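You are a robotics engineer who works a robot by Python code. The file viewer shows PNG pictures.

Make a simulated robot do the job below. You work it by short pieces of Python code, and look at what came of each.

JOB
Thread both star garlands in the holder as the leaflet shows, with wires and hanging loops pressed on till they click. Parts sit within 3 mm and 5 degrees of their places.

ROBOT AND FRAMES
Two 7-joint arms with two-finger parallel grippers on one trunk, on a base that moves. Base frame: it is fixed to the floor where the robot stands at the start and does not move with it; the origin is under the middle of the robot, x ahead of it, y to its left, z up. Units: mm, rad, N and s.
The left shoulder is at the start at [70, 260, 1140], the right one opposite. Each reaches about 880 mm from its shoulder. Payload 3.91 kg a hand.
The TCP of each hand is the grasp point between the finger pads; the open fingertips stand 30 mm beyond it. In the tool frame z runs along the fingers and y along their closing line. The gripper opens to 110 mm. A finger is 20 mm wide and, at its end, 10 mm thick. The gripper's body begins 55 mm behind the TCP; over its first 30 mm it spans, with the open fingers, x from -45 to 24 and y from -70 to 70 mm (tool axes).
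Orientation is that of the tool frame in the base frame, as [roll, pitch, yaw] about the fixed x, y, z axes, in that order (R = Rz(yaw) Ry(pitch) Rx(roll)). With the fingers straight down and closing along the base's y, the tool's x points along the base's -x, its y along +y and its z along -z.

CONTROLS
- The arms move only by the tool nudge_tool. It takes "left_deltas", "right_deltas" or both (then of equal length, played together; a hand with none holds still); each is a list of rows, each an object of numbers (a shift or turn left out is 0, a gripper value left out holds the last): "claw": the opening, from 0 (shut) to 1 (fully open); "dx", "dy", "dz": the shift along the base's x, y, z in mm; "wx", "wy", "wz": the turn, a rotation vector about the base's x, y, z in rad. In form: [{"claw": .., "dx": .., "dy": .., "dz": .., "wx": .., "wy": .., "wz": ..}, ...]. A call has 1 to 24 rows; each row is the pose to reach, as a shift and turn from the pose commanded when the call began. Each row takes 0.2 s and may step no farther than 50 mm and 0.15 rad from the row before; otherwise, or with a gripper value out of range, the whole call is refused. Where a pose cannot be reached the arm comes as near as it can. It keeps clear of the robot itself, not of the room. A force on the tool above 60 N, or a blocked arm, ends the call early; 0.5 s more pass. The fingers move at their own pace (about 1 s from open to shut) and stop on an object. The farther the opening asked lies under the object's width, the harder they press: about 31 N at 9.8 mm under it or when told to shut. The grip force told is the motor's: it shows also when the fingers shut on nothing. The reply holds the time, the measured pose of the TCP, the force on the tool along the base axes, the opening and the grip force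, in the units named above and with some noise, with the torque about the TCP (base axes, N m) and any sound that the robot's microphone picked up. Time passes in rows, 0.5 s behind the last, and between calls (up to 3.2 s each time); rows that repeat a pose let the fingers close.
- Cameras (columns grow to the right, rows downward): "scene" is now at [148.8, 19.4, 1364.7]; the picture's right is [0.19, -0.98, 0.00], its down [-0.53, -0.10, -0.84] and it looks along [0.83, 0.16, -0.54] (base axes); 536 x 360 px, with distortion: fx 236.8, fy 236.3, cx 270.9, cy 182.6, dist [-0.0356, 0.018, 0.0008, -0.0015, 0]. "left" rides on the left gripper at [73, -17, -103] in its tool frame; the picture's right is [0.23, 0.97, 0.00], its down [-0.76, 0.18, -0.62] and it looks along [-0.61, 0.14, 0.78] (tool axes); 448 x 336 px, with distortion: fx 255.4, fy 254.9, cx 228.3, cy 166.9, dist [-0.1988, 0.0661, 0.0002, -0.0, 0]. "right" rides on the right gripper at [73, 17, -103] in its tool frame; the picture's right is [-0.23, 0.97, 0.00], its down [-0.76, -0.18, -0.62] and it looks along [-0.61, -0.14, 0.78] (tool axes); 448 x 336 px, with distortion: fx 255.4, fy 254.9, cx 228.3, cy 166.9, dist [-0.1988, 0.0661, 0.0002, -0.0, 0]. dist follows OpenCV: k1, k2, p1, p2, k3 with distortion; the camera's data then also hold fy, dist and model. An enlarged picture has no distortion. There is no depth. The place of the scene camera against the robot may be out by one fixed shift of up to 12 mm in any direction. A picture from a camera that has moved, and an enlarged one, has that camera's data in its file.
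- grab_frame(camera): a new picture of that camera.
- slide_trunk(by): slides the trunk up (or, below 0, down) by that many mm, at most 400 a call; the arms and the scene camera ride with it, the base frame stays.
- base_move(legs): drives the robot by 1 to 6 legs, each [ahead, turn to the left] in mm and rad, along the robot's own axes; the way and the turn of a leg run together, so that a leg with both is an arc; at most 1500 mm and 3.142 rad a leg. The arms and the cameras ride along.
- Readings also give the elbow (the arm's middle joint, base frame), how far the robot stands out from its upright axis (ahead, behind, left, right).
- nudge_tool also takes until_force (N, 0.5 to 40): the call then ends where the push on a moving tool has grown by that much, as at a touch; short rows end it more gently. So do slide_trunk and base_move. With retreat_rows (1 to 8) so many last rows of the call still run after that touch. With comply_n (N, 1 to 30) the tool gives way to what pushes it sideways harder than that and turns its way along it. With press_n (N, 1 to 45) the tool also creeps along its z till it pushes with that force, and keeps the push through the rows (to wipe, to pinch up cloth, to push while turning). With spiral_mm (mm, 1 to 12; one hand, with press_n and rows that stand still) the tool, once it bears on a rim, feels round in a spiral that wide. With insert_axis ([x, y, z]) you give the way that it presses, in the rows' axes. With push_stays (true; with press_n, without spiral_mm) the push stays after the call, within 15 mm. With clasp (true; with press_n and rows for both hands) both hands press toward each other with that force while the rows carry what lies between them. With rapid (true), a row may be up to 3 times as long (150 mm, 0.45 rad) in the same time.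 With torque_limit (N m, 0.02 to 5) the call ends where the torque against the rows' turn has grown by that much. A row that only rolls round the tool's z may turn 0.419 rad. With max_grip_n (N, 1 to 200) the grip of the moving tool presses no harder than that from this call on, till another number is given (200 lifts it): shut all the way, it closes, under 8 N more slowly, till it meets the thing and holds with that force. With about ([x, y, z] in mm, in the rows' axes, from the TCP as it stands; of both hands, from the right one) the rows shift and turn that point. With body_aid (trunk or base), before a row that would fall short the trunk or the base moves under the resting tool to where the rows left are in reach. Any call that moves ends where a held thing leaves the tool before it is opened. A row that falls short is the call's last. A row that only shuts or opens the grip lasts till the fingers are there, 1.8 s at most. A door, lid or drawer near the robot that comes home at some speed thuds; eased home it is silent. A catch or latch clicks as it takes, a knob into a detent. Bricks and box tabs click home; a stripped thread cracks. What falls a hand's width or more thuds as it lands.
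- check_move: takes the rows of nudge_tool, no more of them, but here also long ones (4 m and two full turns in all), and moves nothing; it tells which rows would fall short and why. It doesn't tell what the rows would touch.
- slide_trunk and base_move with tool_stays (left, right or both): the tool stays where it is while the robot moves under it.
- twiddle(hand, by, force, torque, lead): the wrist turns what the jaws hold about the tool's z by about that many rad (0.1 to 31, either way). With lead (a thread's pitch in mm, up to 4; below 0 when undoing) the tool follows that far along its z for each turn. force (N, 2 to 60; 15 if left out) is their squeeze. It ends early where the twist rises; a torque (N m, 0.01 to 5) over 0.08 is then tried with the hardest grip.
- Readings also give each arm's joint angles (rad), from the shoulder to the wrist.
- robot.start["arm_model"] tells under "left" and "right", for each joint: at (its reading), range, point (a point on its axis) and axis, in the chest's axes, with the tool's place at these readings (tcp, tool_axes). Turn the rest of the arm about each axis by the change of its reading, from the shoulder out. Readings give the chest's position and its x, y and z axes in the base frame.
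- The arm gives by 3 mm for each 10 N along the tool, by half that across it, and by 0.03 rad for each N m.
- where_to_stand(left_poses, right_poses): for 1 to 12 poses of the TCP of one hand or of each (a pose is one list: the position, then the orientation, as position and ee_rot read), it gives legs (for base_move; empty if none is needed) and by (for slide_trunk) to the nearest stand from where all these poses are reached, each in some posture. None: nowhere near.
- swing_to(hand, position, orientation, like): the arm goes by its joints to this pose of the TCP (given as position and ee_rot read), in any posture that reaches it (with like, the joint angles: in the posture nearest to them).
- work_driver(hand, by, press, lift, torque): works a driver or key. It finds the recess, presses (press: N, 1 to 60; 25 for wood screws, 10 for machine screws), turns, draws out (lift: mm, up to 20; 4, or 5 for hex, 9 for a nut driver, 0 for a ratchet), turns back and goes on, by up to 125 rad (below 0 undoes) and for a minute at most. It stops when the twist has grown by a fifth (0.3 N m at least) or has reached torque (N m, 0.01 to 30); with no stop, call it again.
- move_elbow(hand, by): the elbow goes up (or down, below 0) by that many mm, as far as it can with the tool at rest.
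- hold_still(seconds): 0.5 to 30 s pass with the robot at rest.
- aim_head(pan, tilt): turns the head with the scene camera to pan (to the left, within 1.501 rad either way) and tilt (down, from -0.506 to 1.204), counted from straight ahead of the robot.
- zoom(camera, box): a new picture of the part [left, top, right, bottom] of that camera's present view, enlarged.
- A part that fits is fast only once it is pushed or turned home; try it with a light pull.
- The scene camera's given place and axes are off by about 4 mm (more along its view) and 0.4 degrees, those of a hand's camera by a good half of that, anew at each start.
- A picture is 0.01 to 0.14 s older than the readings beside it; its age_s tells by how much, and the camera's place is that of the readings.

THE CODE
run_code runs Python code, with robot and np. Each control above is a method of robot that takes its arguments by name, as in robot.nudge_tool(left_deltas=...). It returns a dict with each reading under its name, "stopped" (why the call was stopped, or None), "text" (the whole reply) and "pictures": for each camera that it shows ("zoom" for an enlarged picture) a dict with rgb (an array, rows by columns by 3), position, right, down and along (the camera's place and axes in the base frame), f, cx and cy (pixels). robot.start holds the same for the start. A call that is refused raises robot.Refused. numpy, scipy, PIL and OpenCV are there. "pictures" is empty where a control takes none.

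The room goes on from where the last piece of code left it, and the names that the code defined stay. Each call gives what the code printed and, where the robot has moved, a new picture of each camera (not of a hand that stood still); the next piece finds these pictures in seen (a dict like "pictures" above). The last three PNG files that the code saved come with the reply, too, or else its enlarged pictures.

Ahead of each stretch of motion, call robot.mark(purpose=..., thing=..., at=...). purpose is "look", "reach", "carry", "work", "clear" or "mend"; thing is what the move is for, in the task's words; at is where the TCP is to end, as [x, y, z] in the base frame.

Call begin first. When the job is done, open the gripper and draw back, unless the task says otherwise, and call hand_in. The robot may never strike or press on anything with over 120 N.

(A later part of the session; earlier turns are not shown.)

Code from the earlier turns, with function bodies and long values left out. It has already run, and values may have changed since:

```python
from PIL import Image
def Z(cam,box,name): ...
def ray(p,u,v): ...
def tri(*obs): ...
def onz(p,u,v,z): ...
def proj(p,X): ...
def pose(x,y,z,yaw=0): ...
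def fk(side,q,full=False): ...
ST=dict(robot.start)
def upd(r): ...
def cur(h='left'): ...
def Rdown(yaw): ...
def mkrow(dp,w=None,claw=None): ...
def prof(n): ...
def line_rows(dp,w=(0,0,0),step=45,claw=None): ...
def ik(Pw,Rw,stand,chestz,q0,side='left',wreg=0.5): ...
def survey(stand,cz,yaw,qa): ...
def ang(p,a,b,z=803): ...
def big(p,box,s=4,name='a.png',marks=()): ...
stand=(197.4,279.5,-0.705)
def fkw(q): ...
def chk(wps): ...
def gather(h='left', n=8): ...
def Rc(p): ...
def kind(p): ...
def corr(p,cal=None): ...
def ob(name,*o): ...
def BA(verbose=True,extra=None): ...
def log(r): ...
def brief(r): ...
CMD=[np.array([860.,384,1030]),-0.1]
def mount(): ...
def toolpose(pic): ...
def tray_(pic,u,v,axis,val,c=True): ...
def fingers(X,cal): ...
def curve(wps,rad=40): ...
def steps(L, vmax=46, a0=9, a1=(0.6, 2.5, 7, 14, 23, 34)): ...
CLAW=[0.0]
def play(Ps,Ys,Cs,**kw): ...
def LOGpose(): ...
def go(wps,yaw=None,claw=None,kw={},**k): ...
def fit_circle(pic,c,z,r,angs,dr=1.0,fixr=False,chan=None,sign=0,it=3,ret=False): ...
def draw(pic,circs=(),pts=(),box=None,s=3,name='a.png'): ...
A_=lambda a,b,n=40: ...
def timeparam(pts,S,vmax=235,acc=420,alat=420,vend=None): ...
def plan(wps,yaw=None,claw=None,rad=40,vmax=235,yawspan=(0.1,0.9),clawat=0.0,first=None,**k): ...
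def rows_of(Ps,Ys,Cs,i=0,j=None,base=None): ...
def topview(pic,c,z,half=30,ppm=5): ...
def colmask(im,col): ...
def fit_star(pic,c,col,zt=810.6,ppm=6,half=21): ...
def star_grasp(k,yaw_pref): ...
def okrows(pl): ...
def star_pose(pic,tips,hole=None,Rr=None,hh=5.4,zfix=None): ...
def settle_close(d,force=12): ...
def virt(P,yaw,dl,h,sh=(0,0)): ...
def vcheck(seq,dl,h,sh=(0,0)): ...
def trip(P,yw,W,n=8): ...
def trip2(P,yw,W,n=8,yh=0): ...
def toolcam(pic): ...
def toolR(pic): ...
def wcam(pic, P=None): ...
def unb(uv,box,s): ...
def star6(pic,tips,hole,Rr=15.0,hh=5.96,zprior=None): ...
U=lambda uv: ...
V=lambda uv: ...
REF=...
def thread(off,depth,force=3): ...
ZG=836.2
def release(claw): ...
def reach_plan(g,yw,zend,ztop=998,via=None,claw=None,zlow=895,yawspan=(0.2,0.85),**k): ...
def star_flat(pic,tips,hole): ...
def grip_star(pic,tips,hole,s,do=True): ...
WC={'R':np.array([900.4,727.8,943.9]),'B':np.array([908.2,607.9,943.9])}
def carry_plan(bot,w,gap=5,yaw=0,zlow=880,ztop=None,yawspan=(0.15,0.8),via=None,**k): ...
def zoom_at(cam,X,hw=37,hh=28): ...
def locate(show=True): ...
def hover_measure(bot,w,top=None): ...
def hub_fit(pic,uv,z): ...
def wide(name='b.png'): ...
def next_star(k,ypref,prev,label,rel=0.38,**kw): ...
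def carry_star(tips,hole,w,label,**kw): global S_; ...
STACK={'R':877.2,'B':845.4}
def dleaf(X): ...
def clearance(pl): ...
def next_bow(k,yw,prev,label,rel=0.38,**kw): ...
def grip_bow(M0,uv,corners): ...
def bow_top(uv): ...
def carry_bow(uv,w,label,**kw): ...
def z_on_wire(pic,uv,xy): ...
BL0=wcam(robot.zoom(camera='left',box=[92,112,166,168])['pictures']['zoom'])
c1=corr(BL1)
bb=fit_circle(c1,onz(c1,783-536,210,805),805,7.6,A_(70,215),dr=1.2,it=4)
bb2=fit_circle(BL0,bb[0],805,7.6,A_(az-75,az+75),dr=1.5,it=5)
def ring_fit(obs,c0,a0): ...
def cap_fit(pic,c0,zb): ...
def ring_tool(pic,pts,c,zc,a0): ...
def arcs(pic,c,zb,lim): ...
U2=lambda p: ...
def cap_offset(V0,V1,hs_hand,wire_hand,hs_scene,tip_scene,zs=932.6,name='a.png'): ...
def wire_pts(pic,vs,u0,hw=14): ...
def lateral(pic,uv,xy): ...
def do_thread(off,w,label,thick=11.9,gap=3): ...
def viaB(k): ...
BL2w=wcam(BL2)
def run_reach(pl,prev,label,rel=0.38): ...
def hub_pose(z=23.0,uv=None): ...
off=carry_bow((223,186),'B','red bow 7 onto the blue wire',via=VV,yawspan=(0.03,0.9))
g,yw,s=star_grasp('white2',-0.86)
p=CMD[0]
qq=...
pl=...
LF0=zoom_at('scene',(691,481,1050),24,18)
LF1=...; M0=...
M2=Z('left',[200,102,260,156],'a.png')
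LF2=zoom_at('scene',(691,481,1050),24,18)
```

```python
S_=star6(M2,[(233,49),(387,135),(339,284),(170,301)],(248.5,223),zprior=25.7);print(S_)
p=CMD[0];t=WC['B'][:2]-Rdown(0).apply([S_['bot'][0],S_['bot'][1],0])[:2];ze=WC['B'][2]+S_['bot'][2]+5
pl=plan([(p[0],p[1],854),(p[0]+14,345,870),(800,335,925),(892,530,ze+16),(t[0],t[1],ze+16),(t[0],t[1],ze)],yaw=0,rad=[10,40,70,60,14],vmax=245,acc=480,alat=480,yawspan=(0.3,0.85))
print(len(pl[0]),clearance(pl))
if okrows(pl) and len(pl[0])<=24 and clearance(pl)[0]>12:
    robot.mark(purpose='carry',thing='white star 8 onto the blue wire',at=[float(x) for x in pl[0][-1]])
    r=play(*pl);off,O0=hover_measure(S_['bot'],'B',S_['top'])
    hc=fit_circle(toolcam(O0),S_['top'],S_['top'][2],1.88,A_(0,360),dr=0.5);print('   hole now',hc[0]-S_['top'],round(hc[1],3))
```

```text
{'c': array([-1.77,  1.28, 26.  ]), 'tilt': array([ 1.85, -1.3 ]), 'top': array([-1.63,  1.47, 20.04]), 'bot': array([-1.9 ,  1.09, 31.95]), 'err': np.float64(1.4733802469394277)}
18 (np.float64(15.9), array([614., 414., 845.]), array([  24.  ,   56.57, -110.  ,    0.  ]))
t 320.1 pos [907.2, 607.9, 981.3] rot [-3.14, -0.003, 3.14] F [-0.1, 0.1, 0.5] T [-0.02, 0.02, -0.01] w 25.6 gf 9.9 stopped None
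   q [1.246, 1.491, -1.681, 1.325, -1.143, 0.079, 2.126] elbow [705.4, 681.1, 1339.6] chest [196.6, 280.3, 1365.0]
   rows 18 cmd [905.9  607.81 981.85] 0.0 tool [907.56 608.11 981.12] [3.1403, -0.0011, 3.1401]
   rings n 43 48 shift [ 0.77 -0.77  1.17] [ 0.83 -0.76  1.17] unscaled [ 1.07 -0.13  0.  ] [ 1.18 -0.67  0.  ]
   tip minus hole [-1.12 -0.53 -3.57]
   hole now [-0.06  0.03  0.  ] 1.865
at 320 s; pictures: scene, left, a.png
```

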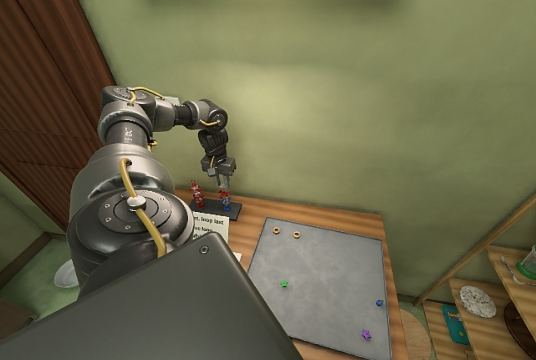

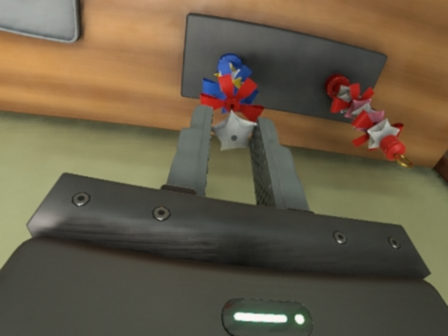

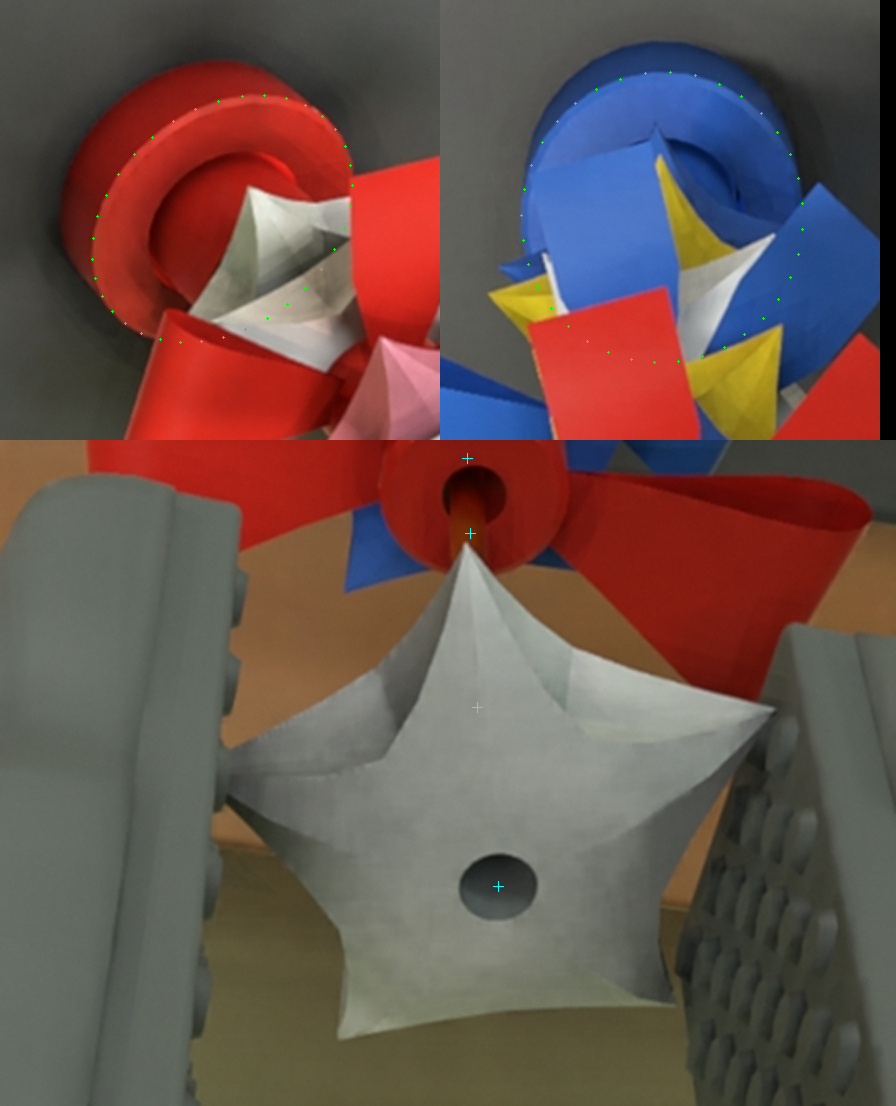

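```python
r=do_thread(off+[-0.05,-0.2,0],'B','thread white star 8 on the blue wire',gap=2.5)
bb3=fit_circle(BL2w,bb[0],805,7.45,A_(0,120),dr=1.5,it=5,fixr=True);print(bb3)
print('blue ring',ring_fit([(BL2w,[(200,150),(183,175),(178,220),(188,265),(205,287),(222,260),(226,215),(214,168)],bb3[0]-bb[0]),(BL0,[(144,273),(170,232),(205,207),(240,188),(245,205),(215,240),(180,268)],bb2[0]-bb[0]),(c1,[(778-536,160),(812-536,148),(845-536,156),(854-536,168),(825-536,180),(795-536,174)],np.zeros(3))],bb[0],-1.5))
for yg in (-0.9,-1.5): 
    pl=reach_plan((671.7,15.4),yg,842,claw=0.25,via=[(885,540,998)],zlow=905);print(yg,len(pl[0]),okrows(pl))
```

```text
t 321.9 pos [905.2, 607.5, 976.2] rot [-3.14, -0.003, 3.14] F [0.5, 0.6, 0.6] T [-0.03, -0.03, 0.0] w 25.6 gf 10.8 stopped stopped in row 6 (left hand): the force on the tool changed by as much as was asked; the commanded pose now lies on the row's line, as far along as the tool got
   q [1.232, 1.492, -1.681, 1.335, -1.127, 0.075, 2.136] elbow [703.5, 681.5, 1342.9] chest [196.7, 280.5, 1365.0]
   >> stopped in row 6 (left hand): the force on the tool changed by as much as was asked; the commanded pose now lies on the row's line, as far along as the tool got
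   cmd [904.73 607.08 976.2 ]
a.png (333, 448, 3) {'position': array([ 832.2,  590.7, 1081.4]), 'right': array([-0.23,  0.97,  0.  ]), 'down': array([0.76, 0.18, 0.62]), 'along': array([ 0.61,  0.14, -0.78]), 'f': 915.6, 'cx': 208.1, 'cy': 303.2, 'age_s': 0.029}
(array([671.86,  16.07, 805.  ]), 7.45, 0.019642831529447236)
blue ring (array([826.58,   6.89,  -1.54]), np.float64(0.5807231560996431))
-0.9 21 True
-1.5 21 True
at 322 s; pictures: scene, left, a.png
```

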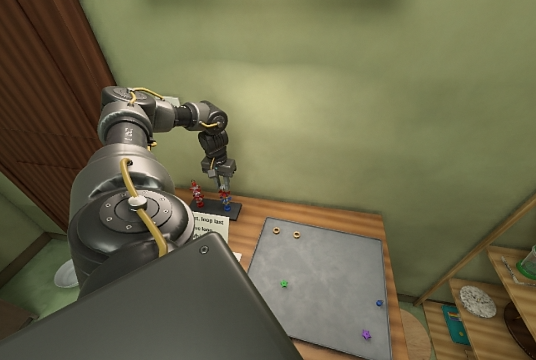

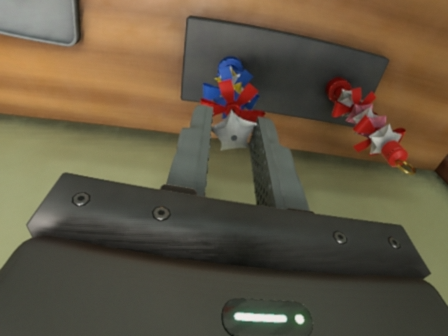

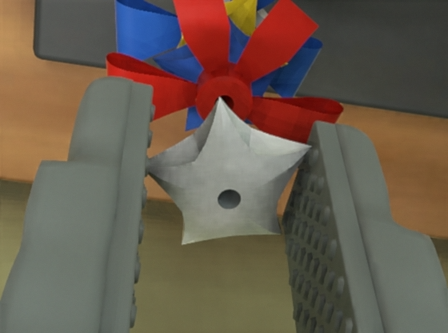

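```python
off,O0=hover_measure(S_['bot'],'B',S_['top'])
hc=fit_circle(toolcam(O0),S_['top'],S_['top'][2],1.88,A_(0,360),dr=0.8,it=4);print('   hole now',hc[0]-S_['top'],round(hc[1],3))
Q1=zoom_at('scene',(908.3,608,945),9,7);big(Q1,(130,0,420,357),3,'c.png');
```

```text
rings n 45 50 shift [ 0.87 -0.42  0.28] [ 1.11 -0.41  0.28] unscaled [ 0.94 -0.26  0.  ] [ 1.2  -0.38  0.  ]
   tip minus hole [1.17 0.26 0.64]
   hole now [-0.07  0.03  0.  ] 1.865
at 322 s; pictures: a.png, c.png
```

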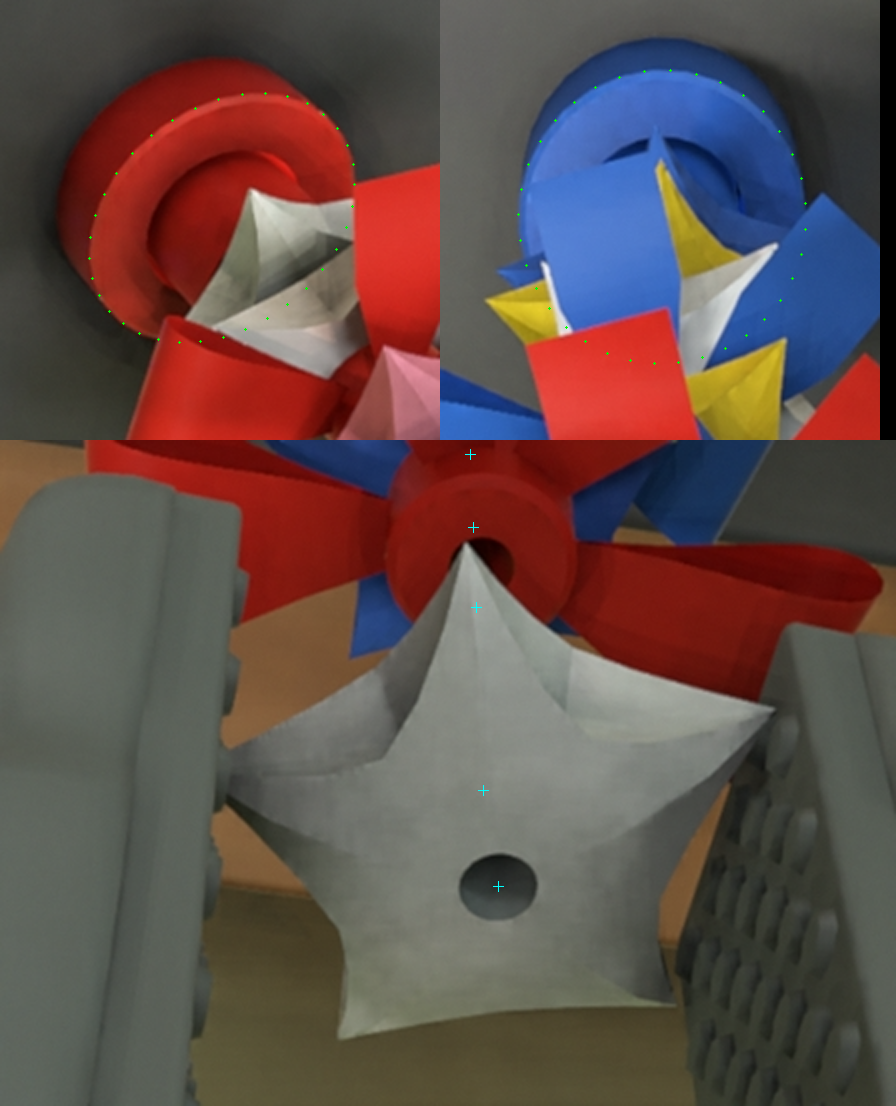

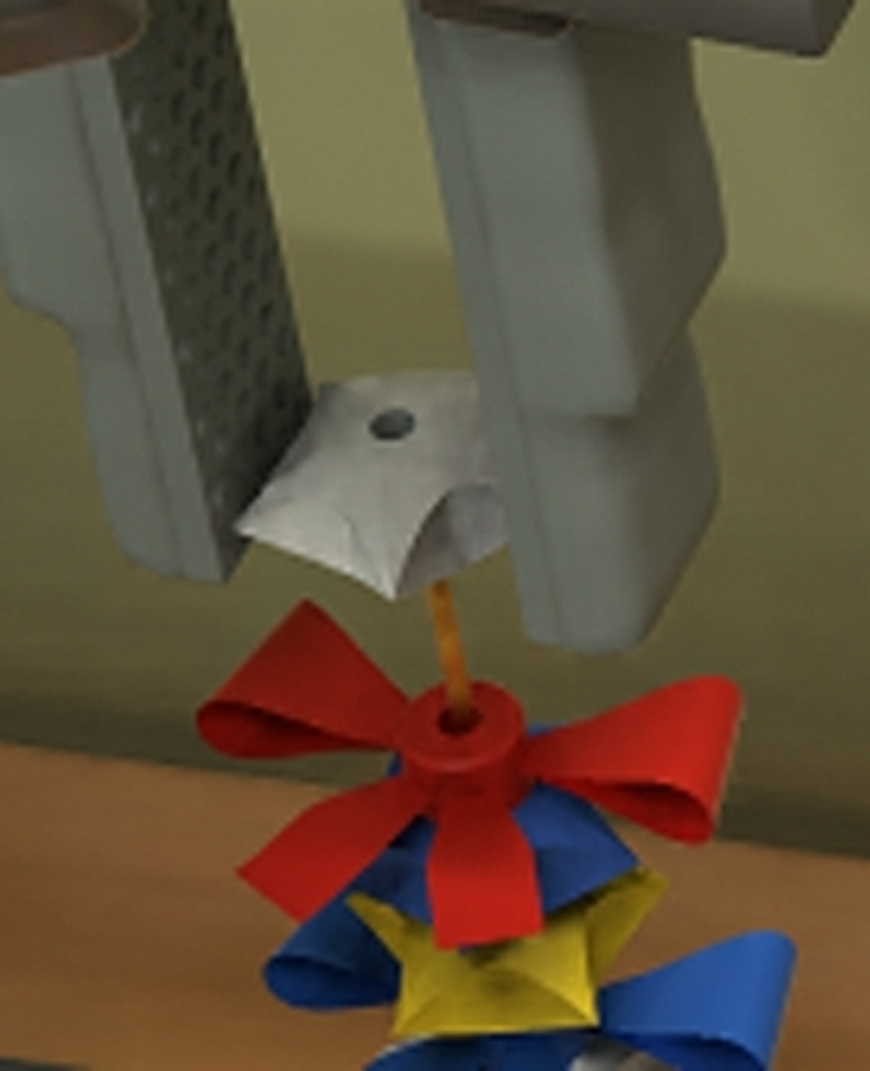

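```python
robot.mark(purpose='mend',thing='thread white star 8 on the blue wire',at=[906,607.5,955])
d=np.array([1.0,0.15,0]);depth=944.6-0.64-STACK['B']-2.5;print(depth)
zs=[-0.8,-0.8,0.3,1.8,4,7,11,15,18,depth]
rows=[mkrow(d*min(1,(i+1)/1.5)+[0,0,-z]) for i,z in enumerate(zs)]
r=log(robot.nudge_tool(left_deltas=rows,until_force=3));brief(r)
if not r['stopped']: CMD[0]=CMD[0]+d-[0,0,depth];STACK['B']+=11.9
Z('left',[180,85,285,175],'a.png');
```

```text
20.06000000000006
t 324.3 pos [906.5, 607.4, 957.2] rot [-3.14, -0.003, 3.14] F [0.6, 0.3, -0.7] T [0.03, -0.02, 0.02] w 25.6 gf 10.9 stopped None
   q [1.183, 1.466, -1.7, 1.304, -1.065, 0.091, 2.14] elbow [712.3, 676.6, 1334.9] chest [196.7, 280.3, 1365.0]
a.png (333, 448, 3) {'position': array([ 833. ,  589.9, 1063.1]), 'right': array([-0.22,  0.97,  0.  ]), 'down': array([0.76, 0.18, 0.62]), 'along': array([ 0.61,  0.14, -0.78]), 'f': 915.6, 'cx': 208.1, 'cy': 303.2, 'age_s': 0.045}
at 324 s; pictures: scene, left, a.png
```

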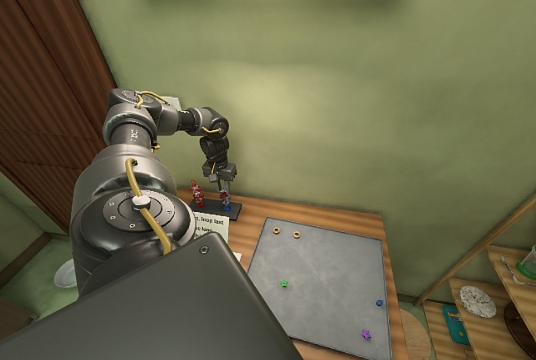

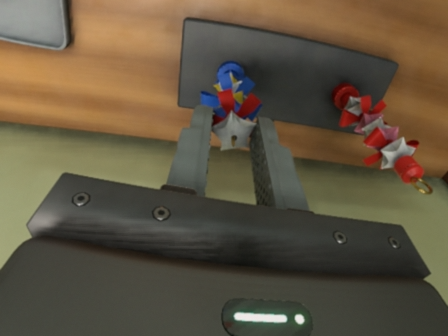

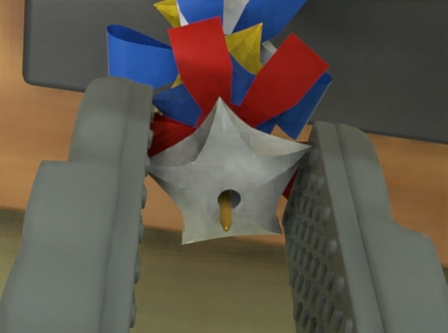

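```python
g=np.array([671.7,15.6]);yw=-1.3
pl=reach_plan(g,yw,842,claw=0.26,via=[(885,540,998)],zlow=915,yawspan=(0.15,0.75));print(len(pl[0]),clearance(pl))
if okrows(pl) and len(pl[0])<=24:
    r=run_reach(pl,'white star 8','blue loop',rel=0.37)
    MB=robot.zoom(camera='left',box=[205,104,260,156])['pictures']['zoom'];tb=toolcam(MB)
    def cap_fit(pic,c0,zb,ch=(-1,0,1)):
        tb=toolcam(pic)
        b=fit_circle(tb,c0,zb,7.45,A_(-83,57,60),dr=1.8,it=6,chan=ch,sign=-1)
        f_=fit_circle(tb,b[0],zb-12.2,7.45,A_(100,240,60),dr=0.8,it=4,chan=ch,sign=-1)
        return b,f_
    for zb in (36.4,37.4,38.4): print(zb,cap_fit(MB,(0,0),zb))
    b,f_=cap_fit(MB,(0,0),37.4);draw(tb,[b[:2],f_[:2]],box=(110,0,340,333),s=3)
```

```text
22 (np.float64(56.3), array([843., 437., 982.]), array([  80.,  -19., -113.,   30.]))
released 40.6 [-0.3, 0.3, 1.2]
t 329.5 pos [670.7, 14.4, 844.3] rot [-3.137, -0.002, 1.838] F [-1.0, 0.6, 0.2] T [-0.01, 0.0, -0.01] w 28.5 gf 0.1 stopped None
   q [1.213, 0.122, -1.901, 1.103, -1.082, -0.152, 1.972] elbow [697.8, 218.2, 1224.9] chest [196.5, 279.8, 1365.2]
   rows 22 cmd [671.7  15.6 842. ] -1.3 tool [672.38  15.77 842.8 ] [-3.139, -0.0018, 1.8373]
36.4 ((array([ 0.77,  0.09, 36.4 ]), np.float64(7.338799276603568), 0.011511220296950508), (array([ 0.68,  0.1 , 24.2 ]), np.float64(7.132176365443917), 0.03171967439432555))
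37.4 ((array([ 0.25,  0.23, 37.4 ]), np.float64(7.388295029730005), 0.01150840358134353), (array([ 0.1 ,  0.26, 25.2 ]), np.float64(7.183739613203077), 0.033059780645400494))
38.4 ((array([-0.27,  0.37, 38.4 ]), np.float64(7.44232611937876), 0.011413815614045753), (array([-0.46,  0.41, 26.2 ]), np.float64(7.246315537015401), 0.03218042032389157))
at 329 s; pictures: scene, left, b.png, a.png
```

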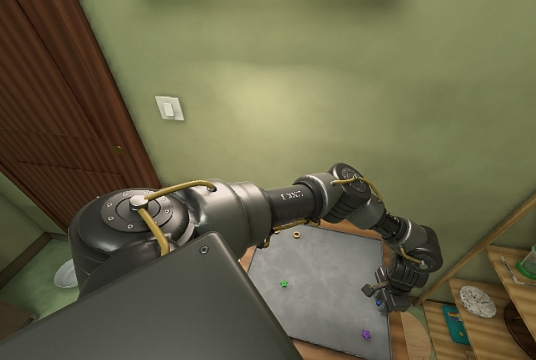

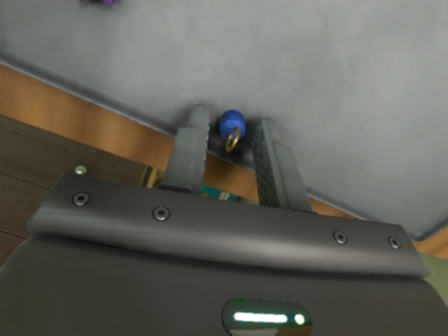

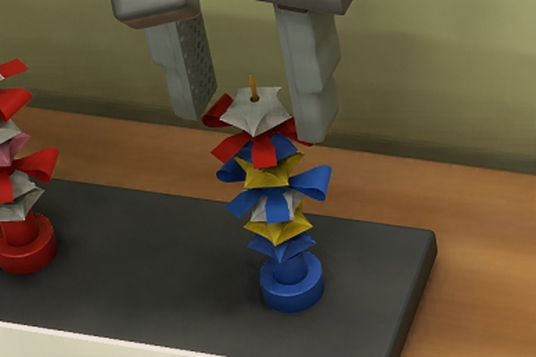

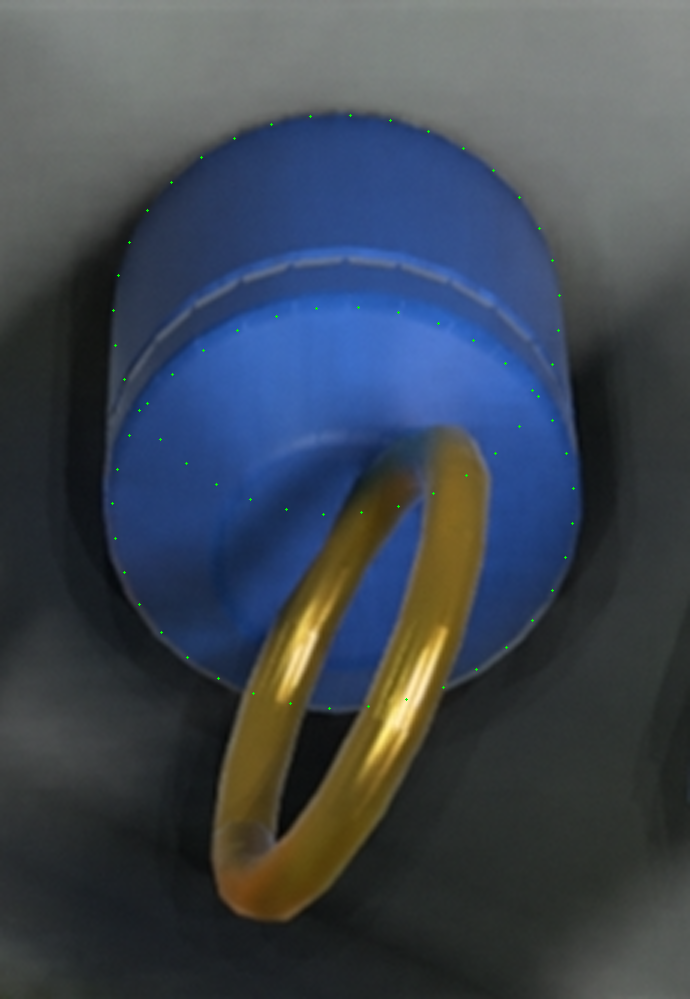

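```python
print(ring_tool(MB,[U2(p) for p in ((440,445),(460,520),(430,660),(370,790),(280,895),(245,860),(262,740),(320,600),(390,480))],(-0.1,0.33),38.5-22.3,0.25))
d=toolR(MB).apply([-0.1,0.33,0]);d[2]=-4.5
rows=[mkrow(d*0.5),mkrow(d*0.9),mkrow(d,claw=0.2),mkrow(d,claw=0)]
r=log(robot.nudge_tool(left_deltas=rows,max_grip_n=30));CMD[0]=CMD[0]+d;CLAW[0]=0;brief(r);print(LOGpose()[0])
M2=robot.zoom(camera='left',box=[205,106,260,160])['pictures']['zoom']
def arcs(pic,c,zb,lim,ch=(-1,0,1),fix=True):
    tb=toolcam(pic);out=[]
    out.append(fit_circle(tb,c,zb,7.43,A_(*lim[0],50),dr=1.0,it=5,chan=ch,sign=-1,fixr=fix))
    out.append(fit_circle(tb,out[0][0],zb-9.6,7.25,A_(*lim[1],50),dr=0.6,it=4,chan=(1,1,0),sign=1,fixr=True))
    out.append(fit_circle(tb,out[0][0],zb-12.2,7.41,A_(*lim[2],50),dr=0.7,it=4,chan=ch,sign=-1,fixr=True))
    return out
lim=((-45,55),(-45,55),(120,165))
print('before',[o[0] for o in arcs(MB,(-0.1,0.33),38.1,lim)],arcs(MB,(-0.1,0.33),38.1,lim,fix=False)[0])
for zb in (33.0,33.6,34.2): print(zb,[o[0] for o in arcs(M2,(0,0),zb,lim)],arcs(M2,(0,0),zb,lim,fix=False)[0])
a=arcs(M2,(0,0),33.6,lim);draw(toolcam(M2),[o[:2] for o in a],box=(110,0,340,333),s=3);
```

```text
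(array([ 0.23,  7.22, 16.26]), np.float64(1.6052562189899835))
t 330.9 pos [672.5, 17.0, 840.0] rot [-3.137, -0.002, 1.838] F [0.4, 0.6, -0.4] T [-0.01, 0.01, 0.04] w 13.4 gf 31.0 stopped None
   q [1.206, 0.119, -1.904, 1.086, -1.075, -0.15, 1.962] elbow [695.7, 218.5, 1218.8] chest [196.5, 280.0, 1365.2]
[672.45  16.96 839.37]
before [array([-0.12,  0.32, 38.1 ]), array([-0.23,  0.33, 28.5 ]), array([-0.14,  0.23, 25.9 ])] (array([-0.1 ,  0.32, 38.1 ]), np.float64(7.413999794798813), 0.014524538215882732)
33.0 [array([-0.01, -0.4 , 33.  ]), array([-0.24, -0.2 , 23.4 ]), array([ 0.29,  0.76, 20.8 ])] (array([ 0.02, -0.39, 33.  ]), np.float64(7.397673469559355), 0.012444894651285843)
33.6 [array([-0.3 , -0.31, 33.6 ]), array([-0.54, -0.1 , 24.  ]), array([-0.42, -0.45, 21.4 ])] (array([-0.3 , -0.31, 33.6 ]), np.float64(7.4304796325228795), 0.012348956812108458)
34.2 [array([-0.59, -0.22, 34.2 ]), array([-0.86, -0.  , 24.6 ]), array([-0.8 , -0.33, 22.  ])] (array([-0.62, -0.22, 34.2 ]), np.float64(7.459984078553), 0.012622523741480318)
at 331 s; pictures: scene, left, a.png
```

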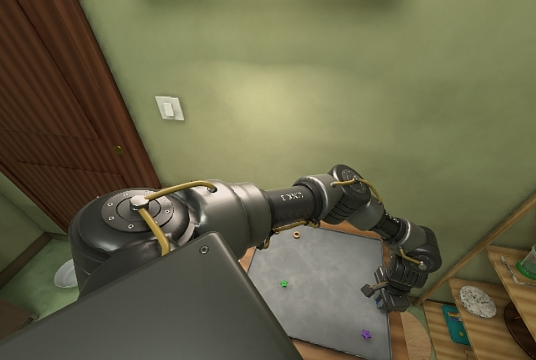

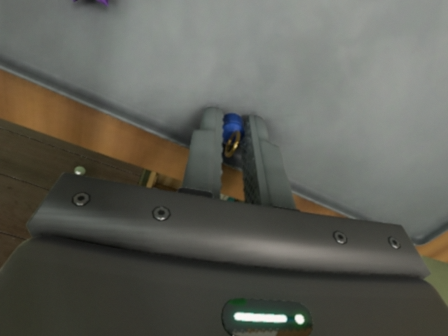

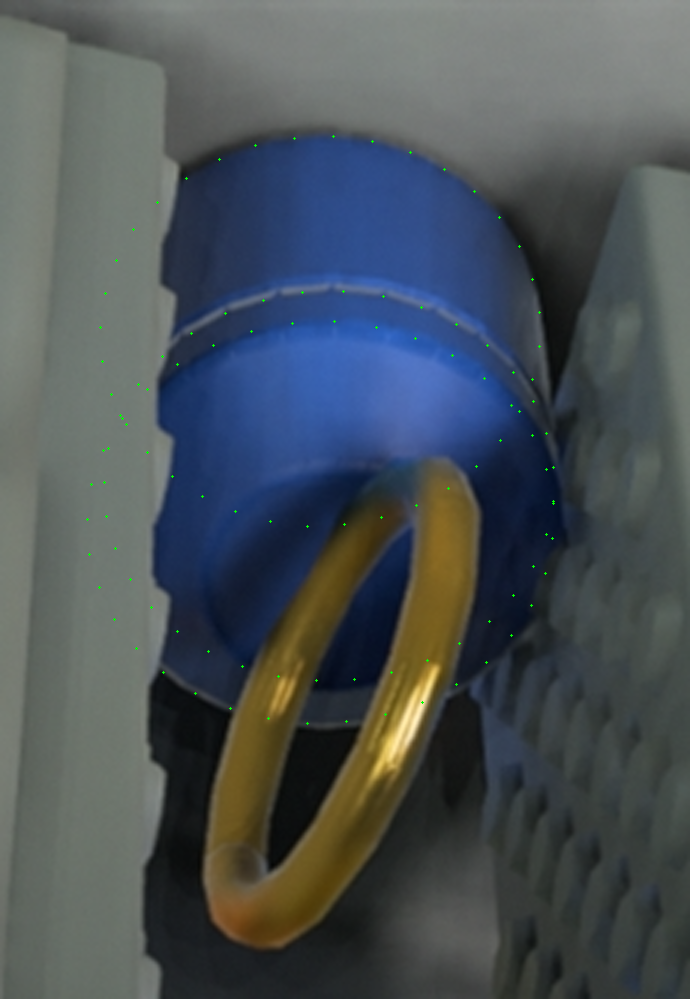

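```python
capb=np.array([-0.35,-0.28,33.7]);CMD[0][2]+=0.7
WC['B'][:2]=[907.7,608.7]
pl=carry_plan(capb,'B',gap=7,yaw=-1.277,zlow=890,via=[(800,250,945),(893,520,1003)]);print(len(pl[0]),clearance(pl))
if okrows(pl) and len(pl[0])<=24:
    robot.mark(purpose='carry',thing='blue loop onto the blue wire',at=[float(x) for x in pl[0][-1]])
    r=play(*pl)
    V0=robot.zoom(camera='left',box=[205,92,260,156])['pictures']['zoom'];V1=zoom_at('scene',(908,608.5,950),9,7);V2=zoom_at('left',REF['ringB'])
    big(V0,(110,0,340,333),3,'a.png');big(V1,(130,0,420,357),3,'b.png')
    def ring_only(V2,w='B',span=(-75,75)):
        X=REF['ring'+w];c=wcam(V2);cam=c['position'];az=np.degrees(np.arctan2(cam[1]-X[1],cam[0]-X[0]));P=np.array(ST['left_position']);best=None
        z=829.6+(P[2]-CMD[0][2]+0.38)*0.7
        for dx in (-1.5,0,1.5):
            for dy in (-1.5,0,1.5):
                C,r_,e,E=fit_circle(c,X+[dx,dy,0],z,12.9,A_(az+span[0],az+span[1],50),dr=1.2,fixr=True,it=3,ret=True);n=(np.abs(np.linalg.norm(E-C[:2],axis=1)-12.9)<0.1).sum()
                if best is None or n>best[0]: best=(n,C)
        draw(c,[(best[1],12.9)],box=(130,60,330,240),s=4,name='c.png');return best
    n,C=ring_only(V2);P=np.array(ST['left_position']);R=toolR(V0);tip=C+[0.1,0,115]
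    print(n,C,'tip-cap',tip-(P+R.apply(capb)),'cap now',[o[0] for o in arcs(V0,capb,33.7,lim)][:2])
```

```text
20 (np.float64(88.7), array([843., 374., 972.]), array([  80.,  -19., -113.,   30.]))
t 335.3 pos [907.8, 609.5, 986.7] rot [3.141, -0.005, 1.859] F [-0.4, -0.3, 1.1] T [-0.02, -0.02, 0.0] w 13.4 gf 30.8 stopped None
   q [1.393, 1.492, -1.836, 1.328, -1.138, 0.087, 0.852] elbow [704.2, 686.2, 1350.1] chest [196.4, 280.1, 1367.2]
   rows 20 cmd [907.87 609.12 985.6 ] -1.277 tool [908.95 609.45 986.  ] [3.1412, -0.0028, 1.862]
45 [907.94 608.82 830.64] tip-cap [ 0.41 -0.35 -7.36] cap now [array([-0.39, -0.29, 33.7 ]), array([-0.62, -0.1 , 24.1 ])]
at 335 s; pictures: scene, left, a.png, b.png, c.png
```

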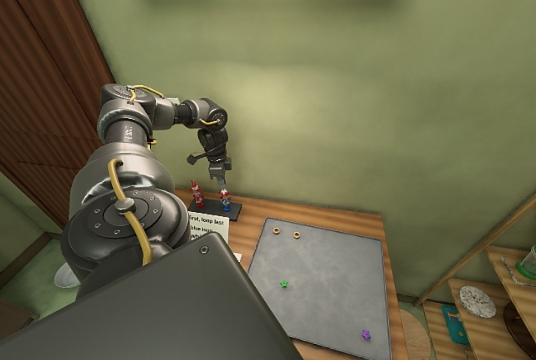

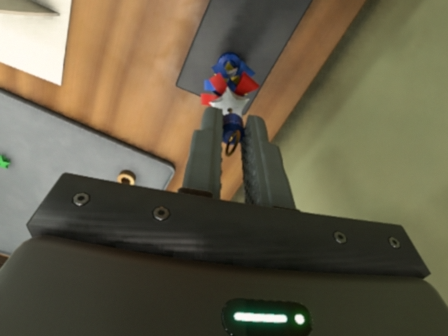

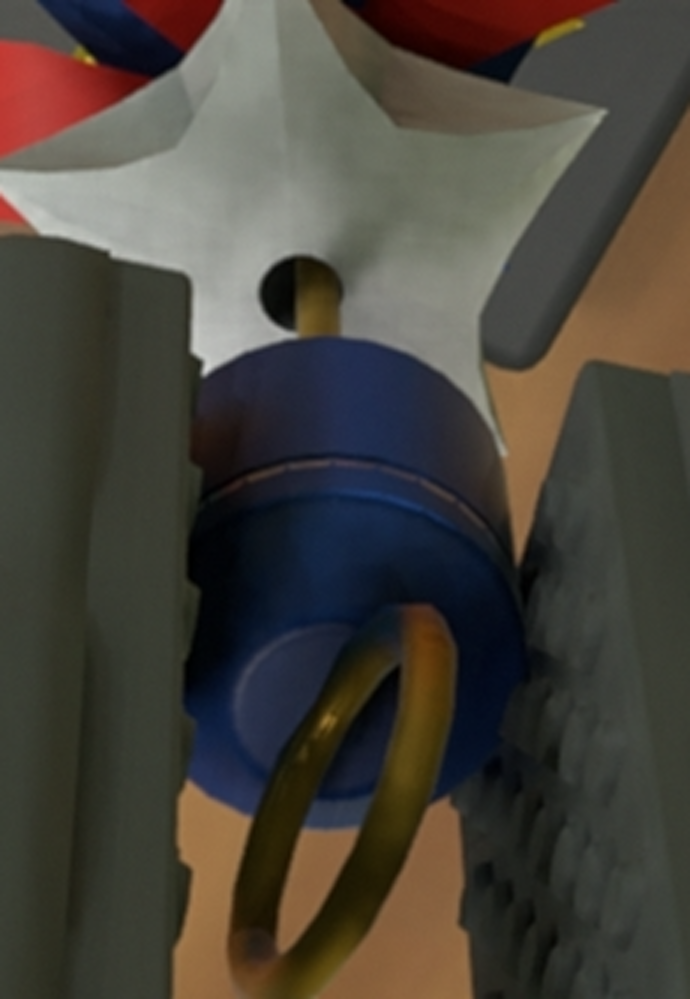

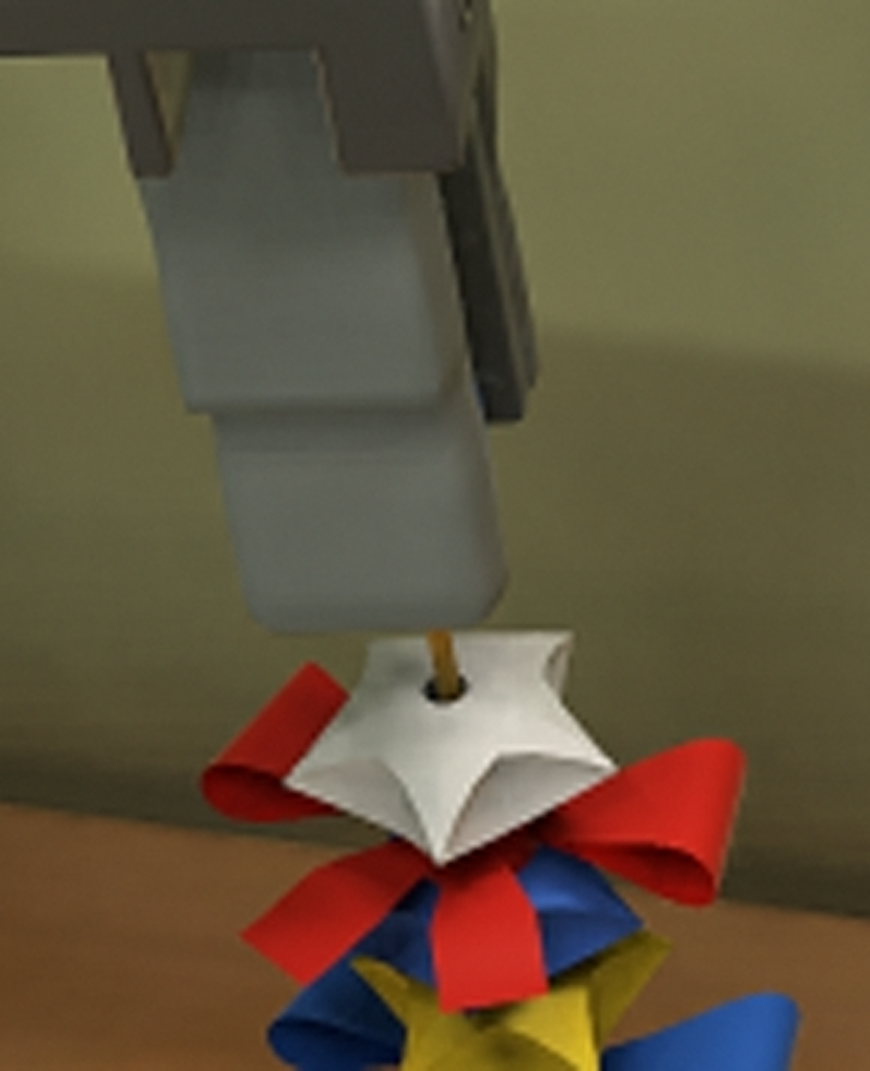

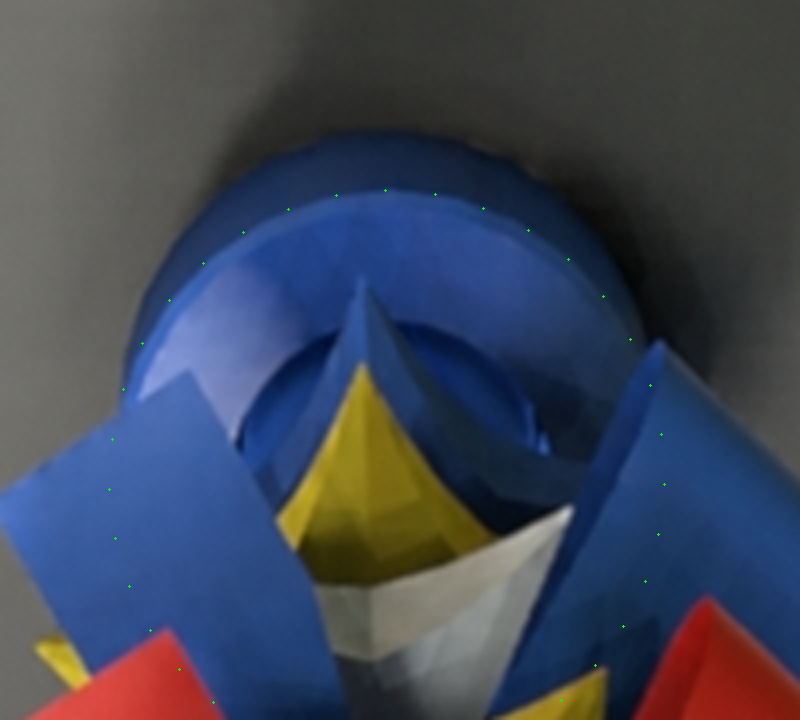

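```python
robot.mark(purpose='work',thing='blue hanging loop',at=[908.2,608.8,970.0])
corr_=np.array([0.35,-0.3])
zs=[-1.5,-3.0,-4.5,-6.0,-7.2,-8.4,-9.6,-10.8,-12.0,-13.2,-14.4,-15.6,-16.8,-18.0,-19.2,-20.4,-21.6,-22.8]
rows=[mkrow([*(corr_*min(1,(i+1)/2)),z]) for i,z in enumerate(zs)]
r=log(robot.nudge_tool(left_deltas=rows,until_force=9));brief(r)
```

```text
t 339.1 pos [908.0, 607.4, 969.8] rot [3.139, -0.003, 1.859] F [-0.7, 0.6, 0.5] T [-0.01, -0.01, 0.0] w 13.4 gf 30.7 stopped stopped in row 16 (left hand): the force on the tool changed by as much as was asked; the commanded pose now lies on the row's line, as far along as the tool got
   q [1.347, 1.471, -1.85, 1.309, -1.079, 0.101, 0.859] elbow [708.6, 677.1, 1343.0] chest [196.2, 280.0, 1367.1]
   >> heard: snap
   >> stopped in row 16 (left hand): the force on the tool changed by as much as was asked; the commanded pose now lies on the row's line, as far along as the tool got
at 339 s; pictures: scene, left
```

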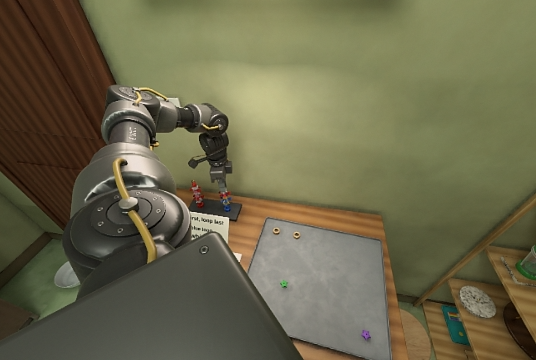

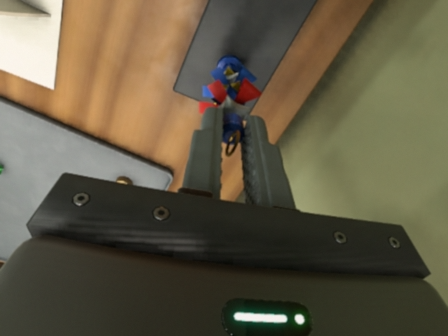

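```python
robot.mark(purpose='work',thing='blue hanging loop (light pull check)',at=[908.0,608.0,971.0])
rows=[mkrow([0,0,0.25*(i+1)]) for i in range(10)]
r=log(robot.nudge_tool(left_deltas=rows,until_force=2.0));brief(r)
print(r['text'][:1500])
```

```text
t 340.6 pos [907.6, 607.4, 969.8] rot [3.139, -0.003, 1.859] F [1.2, 0.3, 0.4] T [-0.01, -0.03, -0.01] w 13.4 gf 30.8 stopped stopped in row 5 (left hand): the force on the tool changed by as much as was asked; the commanded pose now lies on the row's line, as far along as the tool got
   q [1.346, 1.473, -1.848, 1.312, -1.079, 0.099, 0.86] elbow [708.6, 677.1, 1343.0] chest [196.3, 280.0, 1367.3]
   >> stopped in row 5 (left hand): the force on the tool changed by as much as was asked; the commanded pose now lies on the row's line, as far along as the tool got
t: 340.6
left_position: [907.6, 607.4, 969.8]
left_ee_rot: [3.139, -0.003, 1.859]
left_wrist_force: [1.2, 0.3, 0.4]
left_ft_torque: [-0.01, -0.03, -0.01]
left_grip_width: 13.4
left_finger_force: 30.8
left_joint angles: [1.346, 1.473, -1.848, 1.312, -1.079, 0.099, 0.86]
left_elbow: [708.6, 677.1, 1343.0]
right_position: [287.2, -207.5, 1241.6]
right_ee_rot: [3.138, 0.001, 1.84]
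right_wrist_force: [-0.1, 0.5, 0.1]
right_ft_torque: [-0.04, 0.01, 0.0]
right_grip_width: 109.8
right_finger_force: 0.0
right_joint angles: [2.402, 0.827, -2.142, 2.372, -1.239, 0.426, -2.656]
right_elbow: [61.2, -289.6, 1558.6]
left joints allow a turn about the tool's z of: [3.84, -2.094]
trunk travel left (down, up): [-877.0, 63.0]
robot x, y, heading: [195.4, 281.1, -0.7]
stands out: [435.0, 284.0, 771.0, 599.0]
chest position: [196.3, 280.0, 1367.3]
chest axes: [[0.7617, -0.6479, 0.0], [0.6479, 0.7617, -0.0001], [0.0001, 0.0, 1.0]]
head pan, tilt: [0.951, 0.752]
stopped in row 5 (left hand): the force on the tool changed by as much as was asked; the commanded pose now lies on the row's line, as far along as the tool got
at 341 s; pictures: scene
```

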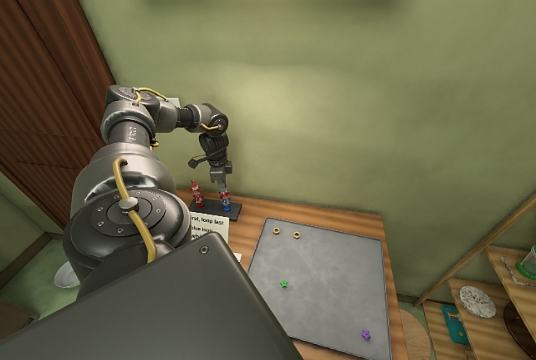

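```python
rows=[mkrow([0,0,z]) for z in (0.2,0.4,0.55,0.7,0.7,0.7,0.7)]
r=log(robot.nudge_tool(left_deltas=rows));brief(r)
print(r.get('left_mean force'))
```

```text
t 342.1 pos [908.1, 607.6, 969.8] rot [3.141, -0.003, 1.859] F [-0.1, 0.7, -2.1] T [-0.02, -0.02, 0.0] w 13.4 gf 31.4 stopped None
   q [1.346, 1.473, -1.848, 1.309, -1.08, 0.101, 0.859] elbow [708.6, 677.1, 1343.0] chest [196.8, 280.2, 1367.2]
[0.3, 0.63, -1.54]
at 342 s; pictures: scene
```

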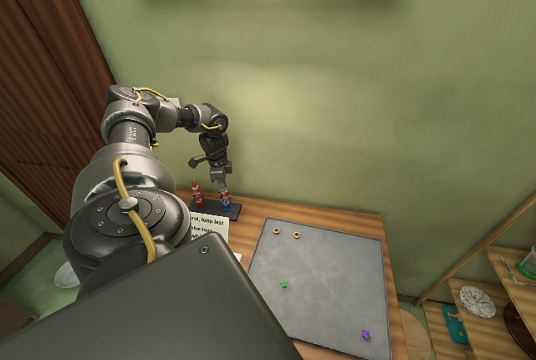

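```python
CMD[0]=np.array([908.0,607.5,970.3])
```

```text
at 342 s; pictures: none, as the robot has not moved
```

```python
for end in [(850,520,1110),(840,480,1120),(860,450,1100),(860,400,1060)]:
    pl=plan([np.array([908,607.5,1045.]),np.array(end,float)],rad=25)
    print(end,len(pl[0]),okrows(pl),clearance(pl)[:2]); 
print(pl[0].round(1))
```

```text
CHECK left hand would fall short: row 5, 6, 7, 8, 9, 10 (row 5: joint 5 at its end (1 is at the shoulder); short by 9.0 mm and 0.0 rad; another posture of the arm reaches the last pose; with body_aid the robot looks for a place from which the rows are in reach)
(850, 520, 1110) 10 False (np.float64(116.9), array([ 850.,  520., 1110.]))
CHECK left hand would fall short: row 7, 8 (row 7: joint 3, 5 at its end (1 is at the shoulder); short by 11.0 mm and 0.0 rad; another posture of the arm reaches the last pose; with body_aid the robot looks for a place from which the rows are in reach)
(840, 480, 1120) 11 False (np.float64(108.9), array([ 840.,  480., 1120.]))
(860, 450, 1100) 11 True (np.float64(131.2), array([ 861.,  453., 1099.]))
(860, 400, 1060) 12 True (np.float64(122.4), array([ 873.,  458., 1056.]))
[[ 908.   607.5  978.8]
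 [ 908.   607.5 1003.7]
 [ 907.6  605.9 1029.5]
 [ 904.3  591.4 1043.3]
 [ 896.7  558.7 1048.5]
 [ 886.3  513.9 1051.8]
 [ 875.9  468.6 1055. ]
 [ 867.5  432.3 1057.7]
 [ 862.8  412.  1059.1]
 [ 860.9  404.  1059.7]
 [ 860.2  401.  1059.9]
 [ 860.   400.  1060. ]]
at 342 s; pictures: scene
```

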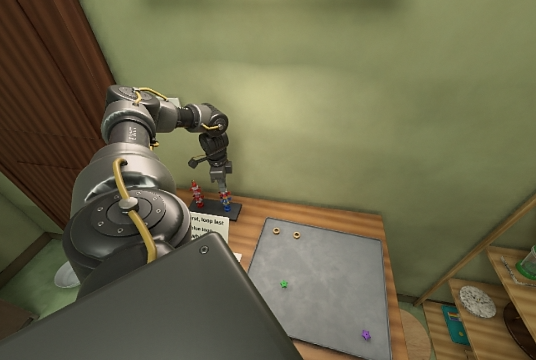

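```python
robot.mark(purpose='clear',thing='blue hanging loop',at=[860,400,1060])
r=release(0.38);print(r['left_grip_width'],r['left_wrist_force'])
pl=plan([np.array([908,607.5,1045.]),np.array([860,400,1060.])],rad=25)
if r['left_grip_width']>30: r=play(*pl)
from PIL import Image
a=zoom_at('scene',(900,728,900),26,20);b=zoom_at('scene',(908,608,900),26,20)
Image.fromarray(a['rgb']).save('fa.png');Image.fromarray(b['rgb']).save('fb.png')
```

```text
41.7 [0.5, 0.0, 0.3]
t 345.7 pos [860.2, 400.1, 1060.2] rot [3.141, -0.003, 1.87] F [0.7, -0.4, -0.4] T [0.0, -0.02, 0.02] w 41.7 gf 0.2 stopped None
   q [1.672, 1.251, -1.869, 1.787, -1.368, -0.012, 1.532] elbow [755.5, 604.7, 1378.7] chest [197.5, 280.3, 1369.7]
   rows 12 cmd [ 860.  400. 1060.] -1.277 tool [ 861.68  399.37 1060.26] [3.1408, -0.0028, 1.8674]
at 346 s; pictures: scene, left, fa.png, fb.png
```

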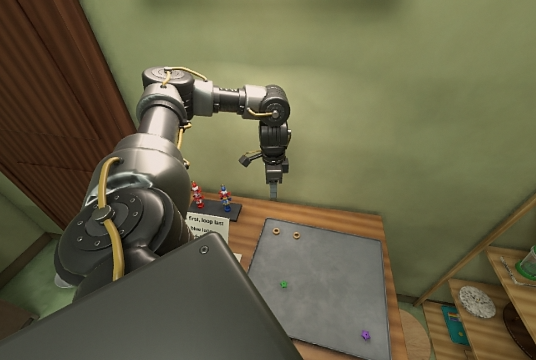

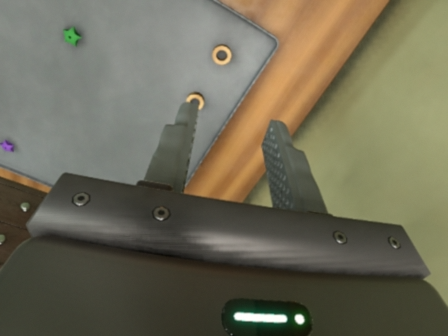

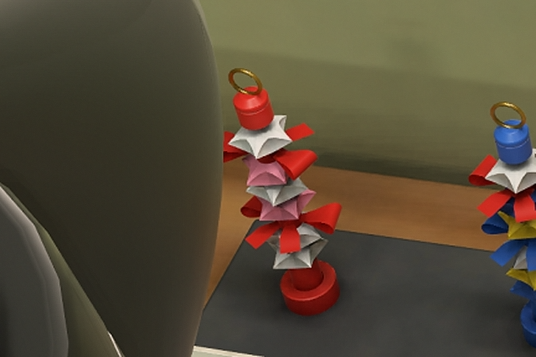

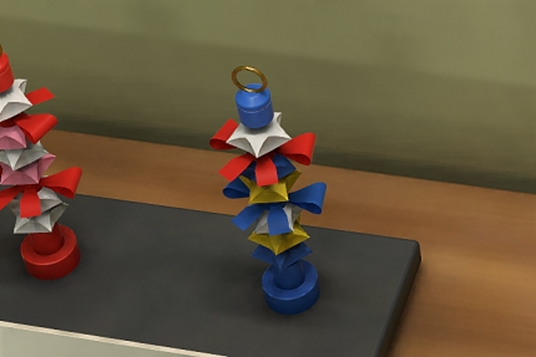

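```python
z=robot.zoom(camera='scene',box=[165,175,275,275])['pictures']['zoom']
Image.fromarray(z['rgb']).save('fc.png')
from PIL import ImageDraw
ims=[]
for X in [(900,728),(908,608.5)]:
    V=zoom_at('scene',(*X,925),20,14);c=corr(V);im=Image.fromarray(V['rgb']).convert('RGB');d=ImageDraw.Draw(im)
    for zz in (933,945,966):
        u,v=proj(c,np.array([*X,zz]));d.line([u-60,v,u-40,v],fill=(0,255,0));d.line([u+40,v,u+60,v],fill=(0,255,0));d.text((u+64,v-5),str(zz),fill=(0,255,0))
    ims.append(np.array(im))
Image.fromarray(np.hstack(ims)).save('fd.png')
```

```text
at 346 s; pictures: fc.png, fd.png
```

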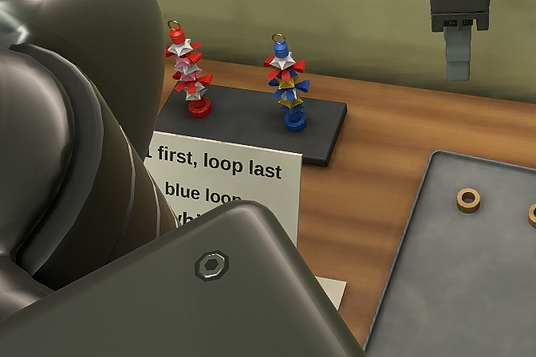

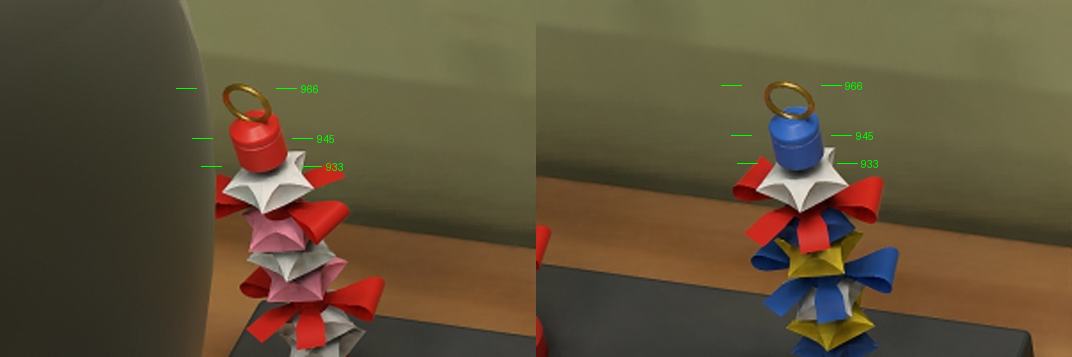

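Request:
hand_in()

```text
Handed in.
```

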